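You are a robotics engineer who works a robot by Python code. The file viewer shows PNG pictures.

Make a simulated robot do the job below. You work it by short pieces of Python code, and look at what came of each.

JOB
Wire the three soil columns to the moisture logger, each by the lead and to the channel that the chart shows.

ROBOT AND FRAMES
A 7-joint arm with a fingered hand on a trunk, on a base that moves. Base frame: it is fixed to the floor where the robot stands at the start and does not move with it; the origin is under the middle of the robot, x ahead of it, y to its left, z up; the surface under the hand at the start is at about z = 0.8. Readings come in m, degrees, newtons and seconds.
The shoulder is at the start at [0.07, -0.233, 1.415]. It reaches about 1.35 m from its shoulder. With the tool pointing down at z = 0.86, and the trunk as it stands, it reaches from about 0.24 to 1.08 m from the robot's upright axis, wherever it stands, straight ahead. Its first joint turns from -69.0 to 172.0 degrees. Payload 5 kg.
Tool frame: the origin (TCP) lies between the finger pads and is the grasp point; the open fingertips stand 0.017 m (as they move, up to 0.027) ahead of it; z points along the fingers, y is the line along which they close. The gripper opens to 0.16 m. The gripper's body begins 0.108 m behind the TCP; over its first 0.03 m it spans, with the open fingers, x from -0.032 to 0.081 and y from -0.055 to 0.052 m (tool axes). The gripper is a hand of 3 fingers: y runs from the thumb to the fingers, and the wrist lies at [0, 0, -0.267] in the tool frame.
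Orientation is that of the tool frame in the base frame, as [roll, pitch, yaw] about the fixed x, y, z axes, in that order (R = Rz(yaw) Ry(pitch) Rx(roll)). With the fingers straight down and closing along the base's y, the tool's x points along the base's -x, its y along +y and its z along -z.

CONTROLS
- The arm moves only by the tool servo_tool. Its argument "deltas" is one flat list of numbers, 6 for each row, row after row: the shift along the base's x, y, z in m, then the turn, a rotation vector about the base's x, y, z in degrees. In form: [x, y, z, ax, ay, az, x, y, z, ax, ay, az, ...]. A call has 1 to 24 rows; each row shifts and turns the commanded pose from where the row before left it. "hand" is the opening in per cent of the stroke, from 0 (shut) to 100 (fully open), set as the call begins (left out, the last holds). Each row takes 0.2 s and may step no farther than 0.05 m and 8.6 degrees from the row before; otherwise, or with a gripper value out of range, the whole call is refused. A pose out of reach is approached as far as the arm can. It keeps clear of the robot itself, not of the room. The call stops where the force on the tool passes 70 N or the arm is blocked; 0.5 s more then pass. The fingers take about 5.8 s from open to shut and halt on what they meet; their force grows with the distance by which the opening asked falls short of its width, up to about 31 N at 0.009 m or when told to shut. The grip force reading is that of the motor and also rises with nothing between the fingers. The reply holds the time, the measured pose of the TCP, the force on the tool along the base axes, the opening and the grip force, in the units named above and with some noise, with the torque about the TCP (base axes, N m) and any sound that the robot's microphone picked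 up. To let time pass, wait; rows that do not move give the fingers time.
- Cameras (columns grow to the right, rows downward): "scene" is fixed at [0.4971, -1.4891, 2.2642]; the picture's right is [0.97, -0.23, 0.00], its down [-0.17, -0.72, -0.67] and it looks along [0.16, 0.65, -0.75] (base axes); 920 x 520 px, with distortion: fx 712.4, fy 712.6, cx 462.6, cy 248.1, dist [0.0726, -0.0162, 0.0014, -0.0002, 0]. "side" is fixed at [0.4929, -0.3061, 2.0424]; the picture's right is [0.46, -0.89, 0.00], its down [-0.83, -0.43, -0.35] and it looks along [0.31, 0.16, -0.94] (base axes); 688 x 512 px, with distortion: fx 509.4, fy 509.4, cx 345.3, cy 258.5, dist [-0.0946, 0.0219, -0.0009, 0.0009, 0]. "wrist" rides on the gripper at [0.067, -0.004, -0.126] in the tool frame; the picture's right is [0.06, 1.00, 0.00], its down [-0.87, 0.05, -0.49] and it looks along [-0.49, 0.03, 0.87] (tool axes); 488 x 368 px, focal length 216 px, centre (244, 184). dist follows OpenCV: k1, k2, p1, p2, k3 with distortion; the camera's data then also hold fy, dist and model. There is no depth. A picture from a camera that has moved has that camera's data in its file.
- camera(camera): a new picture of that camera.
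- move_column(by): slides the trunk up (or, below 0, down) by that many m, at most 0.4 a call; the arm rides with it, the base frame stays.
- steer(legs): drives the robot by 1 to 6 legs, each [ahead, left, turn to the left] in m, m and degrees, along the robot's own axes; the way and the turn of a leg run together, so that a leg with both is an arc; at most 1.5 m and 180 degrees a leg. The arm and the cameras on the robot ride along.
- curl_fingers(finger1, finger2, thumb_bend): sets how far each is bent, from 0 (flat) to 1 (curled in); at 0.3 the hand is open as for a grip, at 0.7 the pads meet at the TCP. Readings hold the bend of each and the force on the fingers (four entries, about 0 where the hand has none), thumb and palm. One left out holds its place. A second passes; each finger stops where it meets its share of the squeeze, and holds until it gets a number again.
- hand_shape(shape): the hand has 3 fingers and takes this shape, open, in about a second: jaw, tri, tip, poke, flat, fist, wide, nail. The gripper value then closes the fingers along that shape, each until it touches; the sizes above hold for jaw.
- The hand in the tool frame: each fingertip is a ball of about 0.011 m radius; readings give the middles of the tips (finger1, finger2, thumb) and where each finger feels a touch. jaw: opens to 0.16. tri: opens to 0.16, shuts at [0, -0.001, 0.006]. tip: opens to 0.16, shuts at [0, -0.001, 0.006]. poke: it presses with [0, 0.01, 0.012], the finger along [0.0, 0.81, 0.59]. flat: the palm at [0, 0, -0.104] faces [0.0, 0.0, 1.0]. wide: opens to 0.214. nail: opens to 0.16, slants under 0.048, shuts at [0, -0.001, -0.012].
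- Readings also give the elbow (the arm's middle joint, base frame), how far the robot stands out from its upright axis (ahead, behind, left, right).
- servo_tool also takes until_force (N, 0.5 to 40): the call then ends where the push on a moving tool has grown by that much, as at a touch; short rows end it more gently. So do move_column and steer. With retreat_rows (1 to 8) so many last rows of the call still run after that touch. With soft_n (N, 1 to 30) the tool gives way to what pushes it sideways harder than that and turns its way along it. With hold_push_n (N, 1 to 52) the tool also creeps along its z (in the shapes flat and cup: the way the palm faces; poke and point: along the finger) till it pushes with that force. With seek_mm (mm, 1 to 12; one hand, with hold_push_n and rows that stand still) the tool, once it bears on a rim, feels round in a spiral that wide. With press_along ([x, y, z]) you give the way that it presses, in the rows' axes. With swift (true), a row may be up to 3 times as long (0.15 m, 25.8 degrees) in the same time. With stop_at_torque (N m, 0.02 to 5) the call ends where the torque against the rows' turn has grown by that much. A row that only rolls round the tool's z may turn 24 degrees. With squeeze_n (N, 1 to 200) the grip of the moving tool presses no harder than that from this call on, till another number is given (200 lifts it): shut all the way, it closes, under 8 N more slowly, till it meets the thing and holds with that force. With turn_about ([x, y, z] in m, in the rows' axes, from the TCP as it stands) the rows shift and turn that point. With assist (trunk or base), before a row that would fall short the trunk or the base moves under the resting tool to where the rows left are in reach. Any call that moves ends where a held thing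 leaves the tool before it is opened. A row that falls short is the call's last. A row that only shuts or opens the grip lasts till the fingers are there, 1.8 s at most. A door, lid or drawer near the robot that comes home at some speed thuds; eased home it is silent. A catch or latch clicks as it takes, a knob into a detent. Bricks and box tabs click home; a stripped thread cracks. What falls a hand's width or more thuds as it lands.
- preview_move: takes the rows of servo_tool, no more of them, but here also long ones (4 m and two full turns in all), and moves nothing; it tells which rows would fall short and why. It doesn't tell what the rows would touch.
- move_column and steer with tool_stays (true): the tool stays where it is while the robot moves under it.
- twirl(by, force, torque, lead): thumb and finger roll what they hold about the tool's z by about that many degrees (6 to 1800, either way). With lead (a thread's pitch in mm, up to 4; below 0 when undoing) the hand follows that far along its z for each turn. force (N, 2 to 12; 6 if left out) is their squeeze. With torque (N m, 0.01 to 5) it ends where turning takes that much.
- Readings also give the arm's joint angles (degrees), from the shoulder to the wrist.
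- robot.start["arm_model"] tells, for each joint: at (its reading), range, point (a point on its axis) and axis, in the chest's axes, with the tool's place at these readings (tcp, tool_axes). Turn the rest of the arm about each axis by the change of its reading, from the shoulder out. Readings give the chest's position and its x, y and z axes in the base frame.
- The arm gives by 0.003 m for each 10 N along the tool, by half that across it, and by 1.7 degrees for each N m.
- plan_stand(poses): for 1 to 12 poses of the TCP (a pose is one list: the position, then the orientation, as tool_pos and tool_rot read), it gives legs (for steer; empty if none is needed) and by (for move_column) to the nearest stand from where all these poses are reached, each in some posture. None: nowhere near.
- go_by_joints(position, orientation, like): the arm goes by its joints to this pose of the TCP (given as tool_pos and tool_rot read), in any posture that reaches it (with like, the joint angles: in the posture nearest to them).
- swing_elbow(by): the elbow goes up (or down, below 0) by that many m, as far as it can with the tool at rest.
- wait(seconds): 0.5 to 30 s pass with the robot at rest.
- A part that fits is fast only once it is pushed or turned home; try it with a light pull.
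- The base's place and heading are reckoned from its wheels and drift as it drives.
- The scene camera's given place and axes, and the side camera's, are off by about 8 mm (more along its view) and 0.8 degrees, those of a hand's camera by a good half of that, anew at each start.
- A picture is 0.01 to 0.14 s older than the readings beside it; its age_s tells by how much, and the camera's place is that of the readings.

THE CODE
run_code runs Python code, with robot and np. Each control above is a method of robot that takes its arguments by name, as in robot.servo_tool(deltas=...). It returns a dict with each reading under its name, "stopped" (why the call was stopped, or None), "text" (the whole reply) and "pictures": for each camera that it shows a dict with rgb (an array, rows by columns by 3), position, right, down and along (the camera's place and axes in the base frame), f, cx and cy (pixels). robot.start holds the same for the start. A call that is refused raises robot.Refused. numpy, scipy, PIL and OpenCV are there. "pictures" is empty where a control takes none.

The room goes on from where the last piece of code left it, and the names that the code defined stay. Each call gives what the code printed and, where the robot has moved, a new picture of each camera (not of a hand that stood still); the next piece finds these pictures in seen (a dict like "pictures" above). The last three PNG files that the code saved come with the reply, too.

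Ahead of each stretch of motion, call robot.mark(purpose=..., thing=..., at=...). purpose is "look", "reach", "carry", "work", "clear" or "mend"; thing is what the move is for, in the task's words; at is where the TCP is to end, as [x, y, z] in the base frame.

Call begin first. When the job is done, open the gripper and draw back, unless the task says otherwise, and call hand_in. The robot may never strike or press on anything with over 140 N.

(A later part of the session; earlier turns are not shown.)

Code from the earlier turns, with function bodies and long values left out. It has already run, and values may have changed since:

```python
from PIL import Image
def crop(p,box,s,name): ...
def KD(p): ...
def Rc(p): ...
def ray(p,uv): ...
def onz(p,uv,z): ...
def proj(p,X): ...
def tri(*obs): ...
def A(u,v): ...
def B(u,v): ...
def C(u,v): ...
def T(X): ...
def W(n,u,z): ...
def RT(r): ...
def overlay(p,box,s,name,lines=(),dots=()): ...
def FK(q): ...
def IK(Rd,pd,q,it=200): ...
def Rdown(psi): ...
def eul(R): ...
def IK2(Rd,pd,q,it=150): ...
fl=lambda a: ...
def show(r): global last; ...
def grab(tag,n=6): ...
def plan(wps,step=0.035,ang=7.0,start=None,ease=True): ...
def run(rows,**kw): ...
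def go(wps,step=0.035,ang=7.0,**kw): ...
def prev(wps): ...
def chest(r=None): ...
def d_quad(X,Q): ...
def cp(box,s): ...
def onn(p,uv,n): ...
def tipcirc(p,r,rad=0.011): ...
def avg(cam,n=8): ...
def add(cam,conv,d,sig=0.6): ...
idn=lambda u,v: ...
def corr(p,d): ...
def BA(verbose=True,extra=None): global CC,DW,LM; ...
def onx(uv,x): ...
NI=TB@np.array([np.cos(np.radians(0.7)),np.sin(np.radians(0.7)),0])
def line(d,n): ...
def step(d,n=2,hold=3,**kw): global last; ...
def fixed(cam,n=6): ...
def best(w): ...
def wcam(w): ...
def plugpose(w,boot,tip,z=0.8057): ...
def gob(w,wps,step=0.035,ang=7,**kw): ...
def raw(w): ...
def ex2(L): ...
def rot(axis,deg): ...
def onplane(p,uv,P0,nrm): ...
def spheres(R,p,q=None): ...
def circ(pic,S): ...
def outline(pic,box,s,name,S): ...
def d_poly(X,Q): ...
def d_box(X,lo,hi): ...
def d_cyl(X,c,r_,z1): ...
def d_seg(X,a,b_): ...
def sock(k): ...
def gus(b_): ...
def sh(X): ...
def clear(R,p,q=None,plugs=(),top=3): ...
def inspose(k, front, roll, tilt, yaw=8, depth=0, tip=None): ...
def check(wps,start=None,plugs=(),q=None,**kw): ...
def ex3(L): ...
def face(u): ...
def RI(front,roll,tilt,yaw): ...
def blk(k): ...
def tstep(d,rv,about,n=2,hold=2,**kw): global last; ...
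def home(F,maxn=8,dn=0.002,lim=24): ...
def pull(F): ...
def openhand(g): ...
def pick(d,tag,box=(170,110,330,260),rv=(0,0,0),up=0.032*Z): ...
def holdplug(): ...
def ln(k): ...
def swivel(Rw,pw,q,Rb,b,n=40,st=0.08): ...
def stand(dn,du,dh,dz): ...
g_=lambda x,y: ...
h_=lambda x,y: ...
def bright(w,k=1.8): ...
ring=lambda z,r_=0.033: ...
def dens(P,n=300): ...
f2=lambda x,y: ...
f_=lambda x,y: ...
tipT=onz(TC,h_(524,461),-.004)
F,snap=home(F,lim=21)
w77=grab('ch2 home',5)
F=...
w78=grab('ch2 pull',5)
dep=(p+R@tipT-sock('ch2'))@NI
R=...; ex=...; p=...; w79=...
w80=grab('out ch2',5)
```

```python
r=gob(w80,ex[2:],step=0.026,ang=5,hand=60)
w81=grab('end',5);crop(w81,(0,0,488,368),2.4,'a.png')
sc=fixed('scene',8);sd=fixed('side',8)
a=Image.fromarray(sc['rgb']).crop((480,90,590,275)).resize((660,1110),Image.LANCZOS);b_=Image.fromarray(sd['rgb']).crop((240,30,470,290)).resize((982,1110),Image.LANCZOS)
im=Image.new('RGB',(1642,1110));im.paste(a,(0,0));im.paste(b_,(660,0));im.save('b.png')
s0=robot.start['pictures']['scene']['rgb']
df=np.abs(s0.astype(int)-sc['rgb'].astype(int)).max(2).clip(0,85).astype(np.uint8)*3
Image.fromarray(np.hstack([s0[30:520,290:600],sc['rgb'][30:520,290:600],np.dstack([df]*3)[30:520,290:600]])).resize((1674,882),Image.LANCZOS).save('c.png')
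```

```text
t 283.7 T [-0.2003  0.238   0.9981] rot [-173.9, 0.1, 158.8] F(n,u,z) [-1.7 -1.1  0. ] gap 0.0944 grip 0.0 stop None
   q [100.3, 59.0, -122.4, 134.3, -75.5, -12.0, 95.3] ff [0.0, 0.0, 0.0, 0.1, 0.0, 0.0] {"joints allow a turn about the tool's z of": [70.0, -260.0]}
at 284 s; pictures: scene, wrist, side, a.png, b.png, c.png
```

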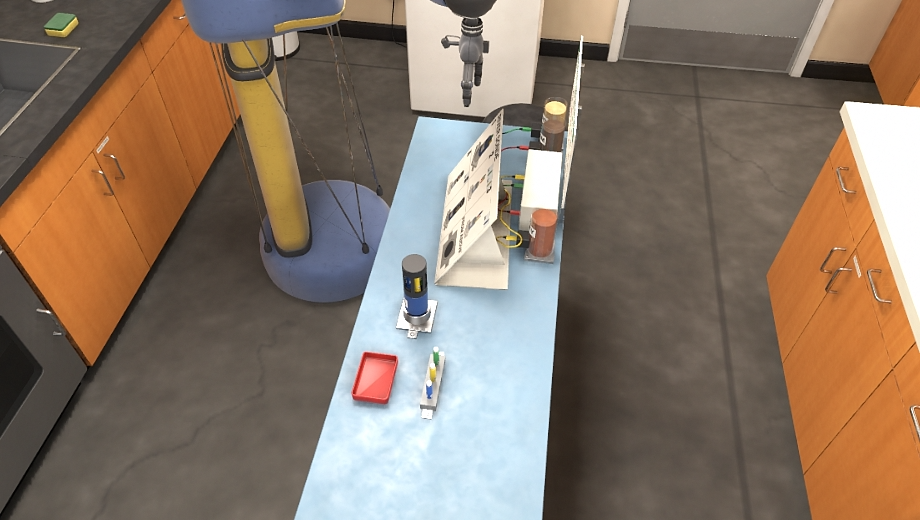

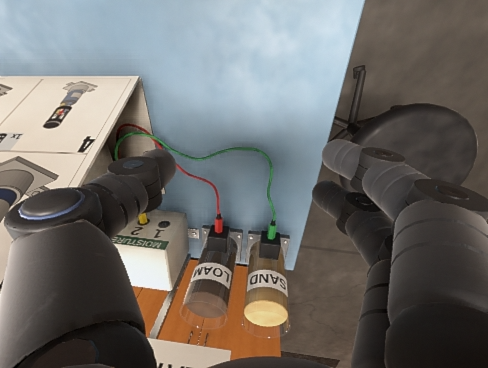

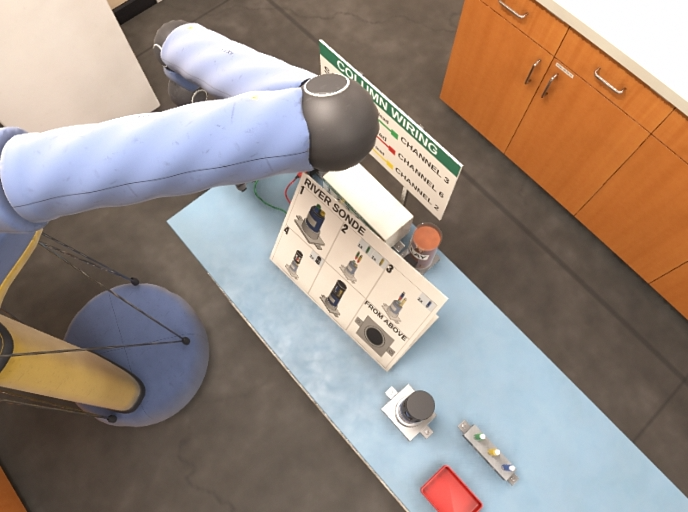

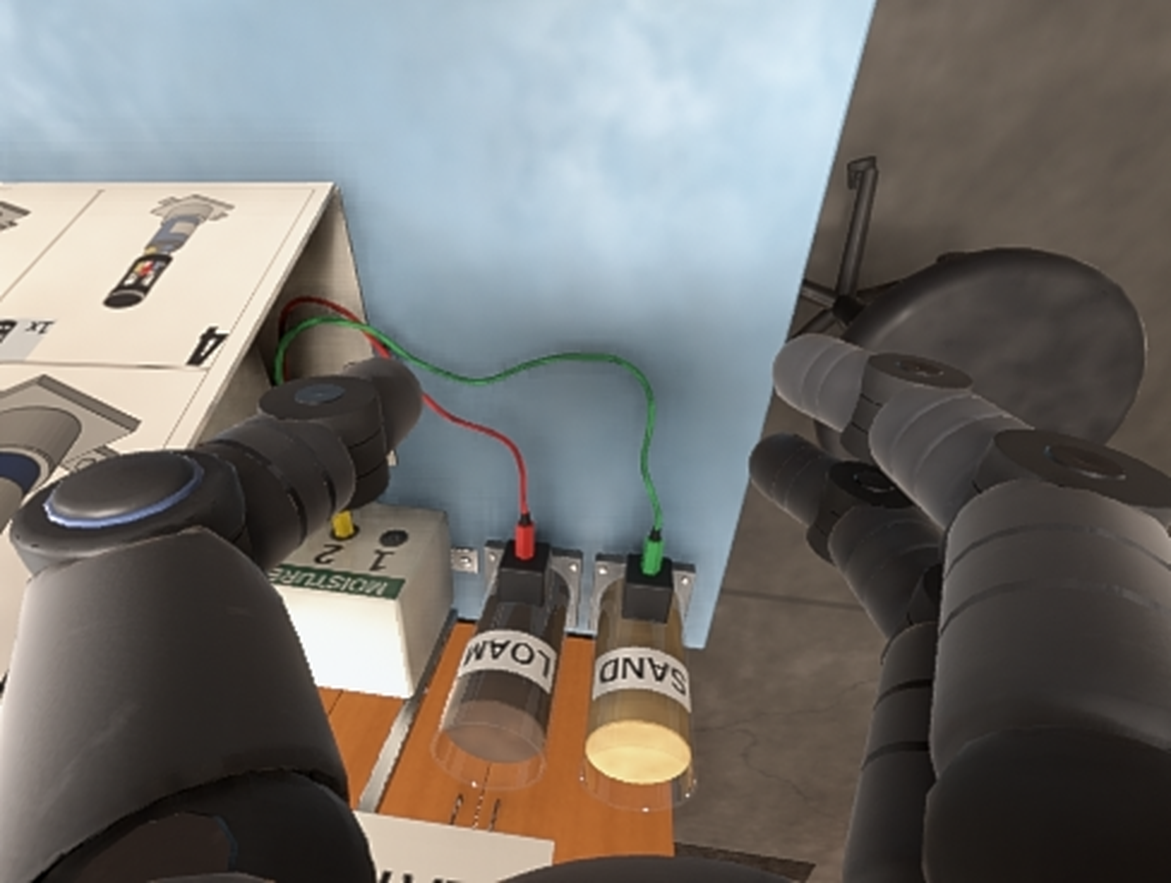

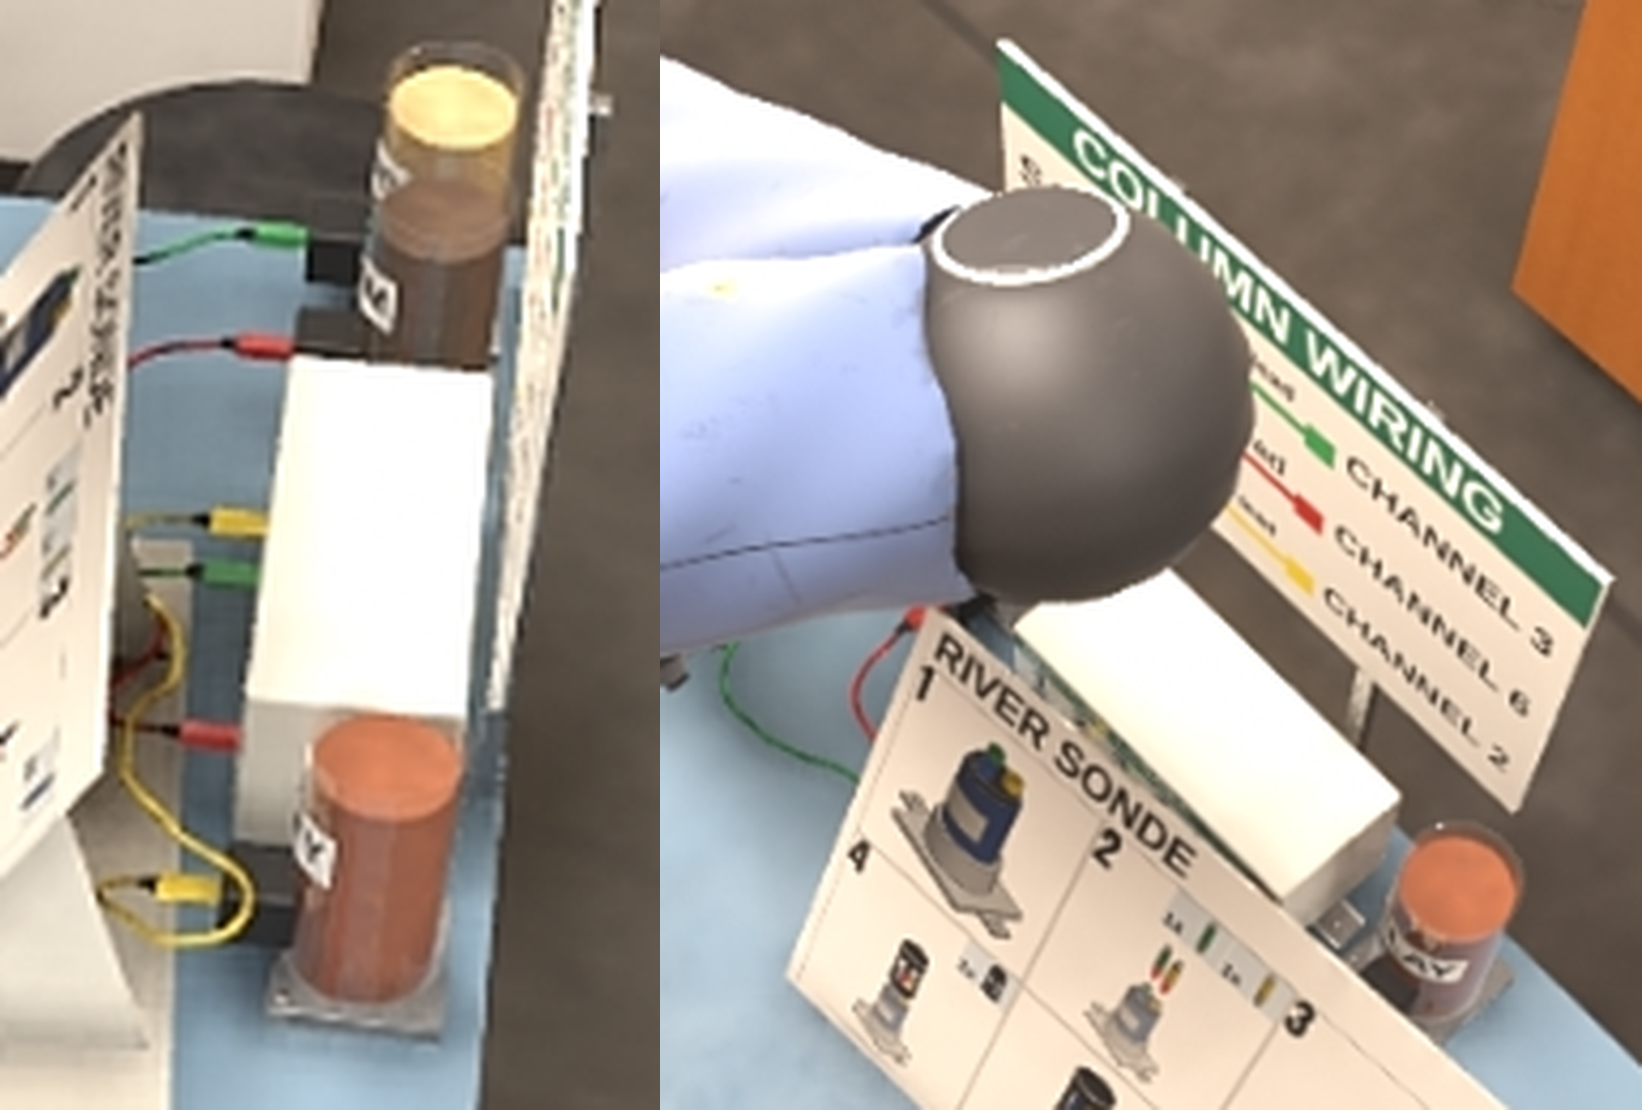

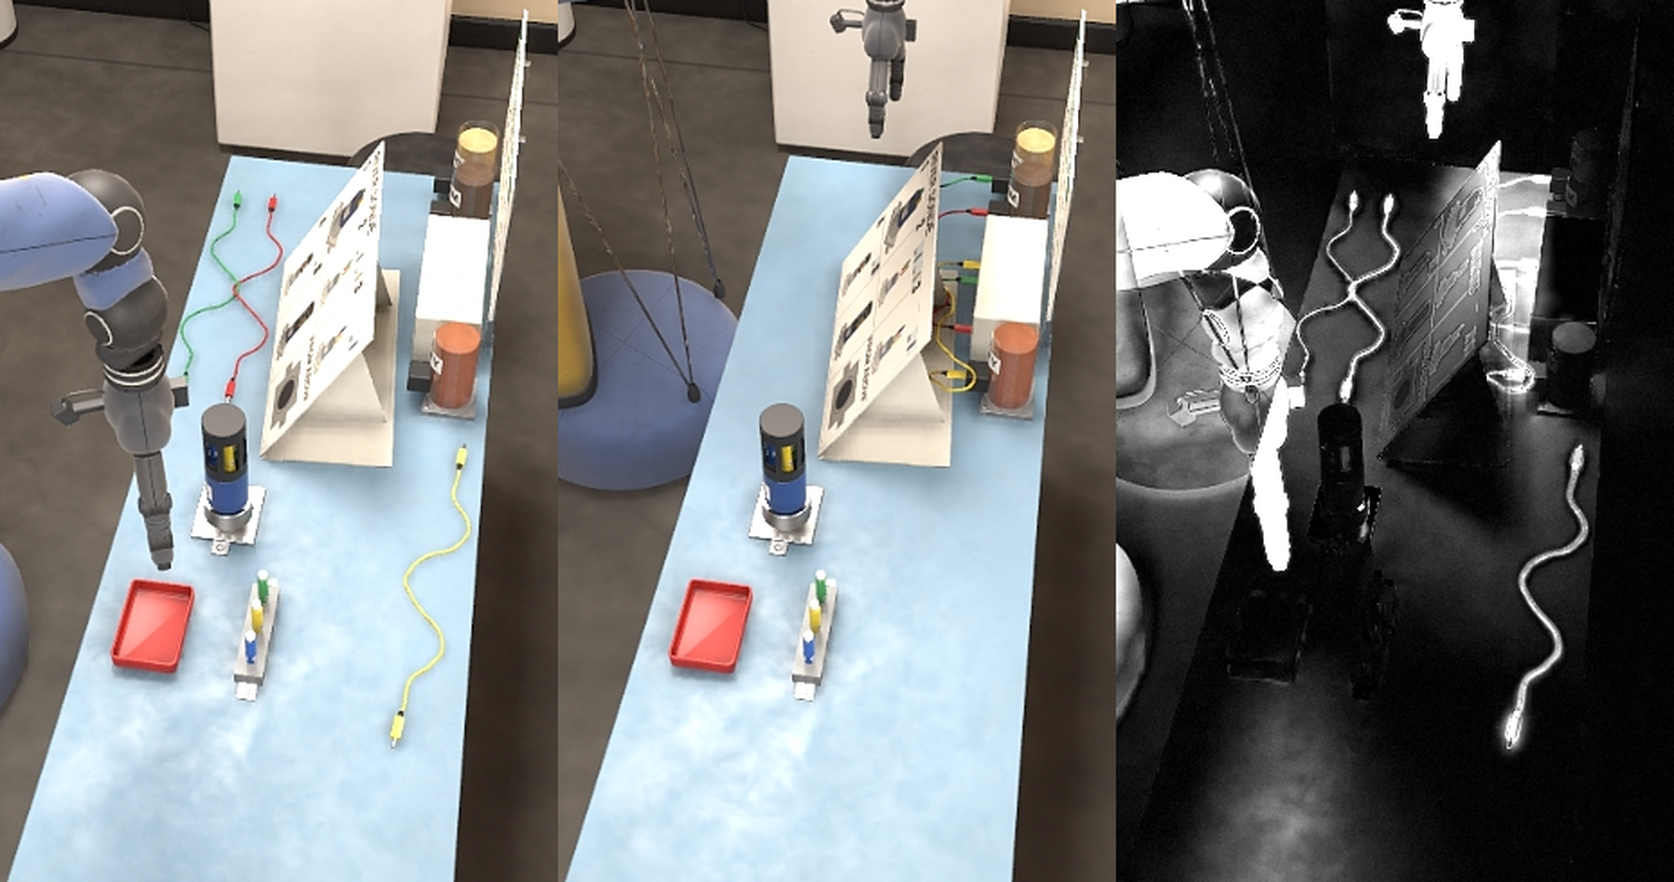

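```python
ks=['sand','loam','ch2','ch3','ch6','clay'];ims=[]
for k in ks:
    c=proj(sc,sock(k)-0.018*NI)[0].round().astype(int)
    overlay(sc,(c[0]-14,c[1]-8,c[0]+14,c[1]+8),18,'t.png',dots=[(sock(k),(0,255,255)),(sock(k)-0.0285*NI,(0,0,255))]);ims.append(np.array(Image.open('t.png')))
Image.fromarray(np.vstack([np.hstack(ims[i:i+2]) for i in(0,2,4)])).save('t.png')
```

```text
at 284 s; pictures: t.png
```

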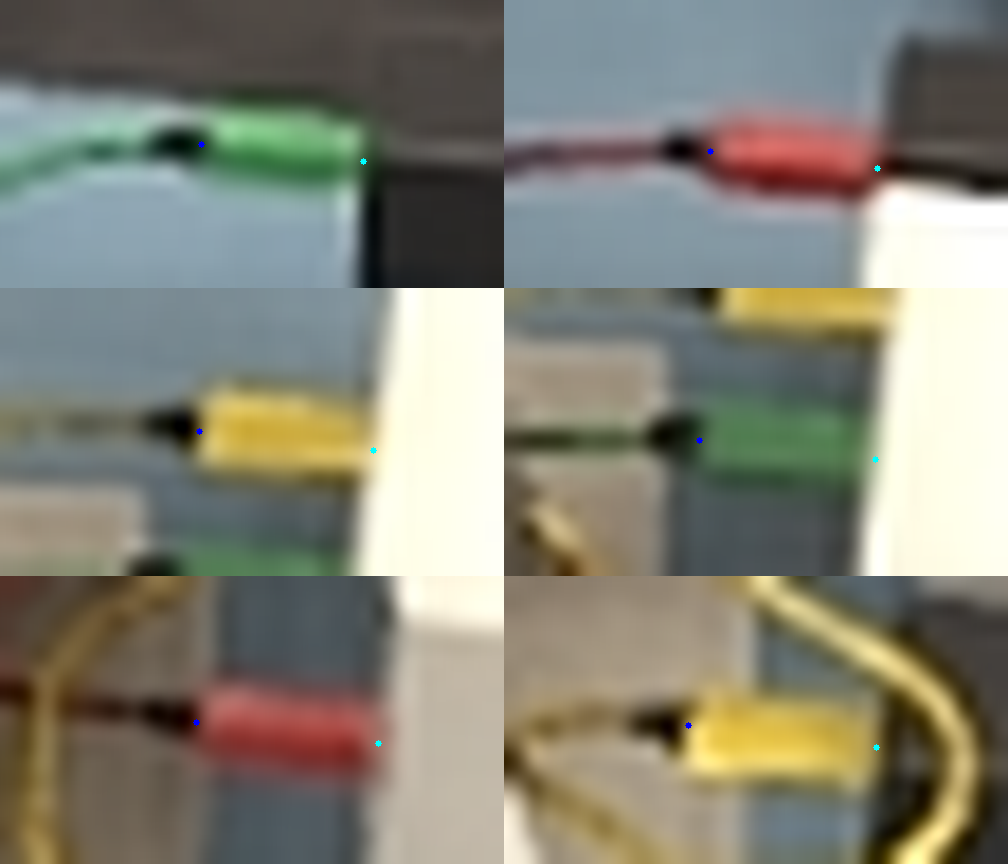

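Request:
hand_in()

```text
Handed in.
```

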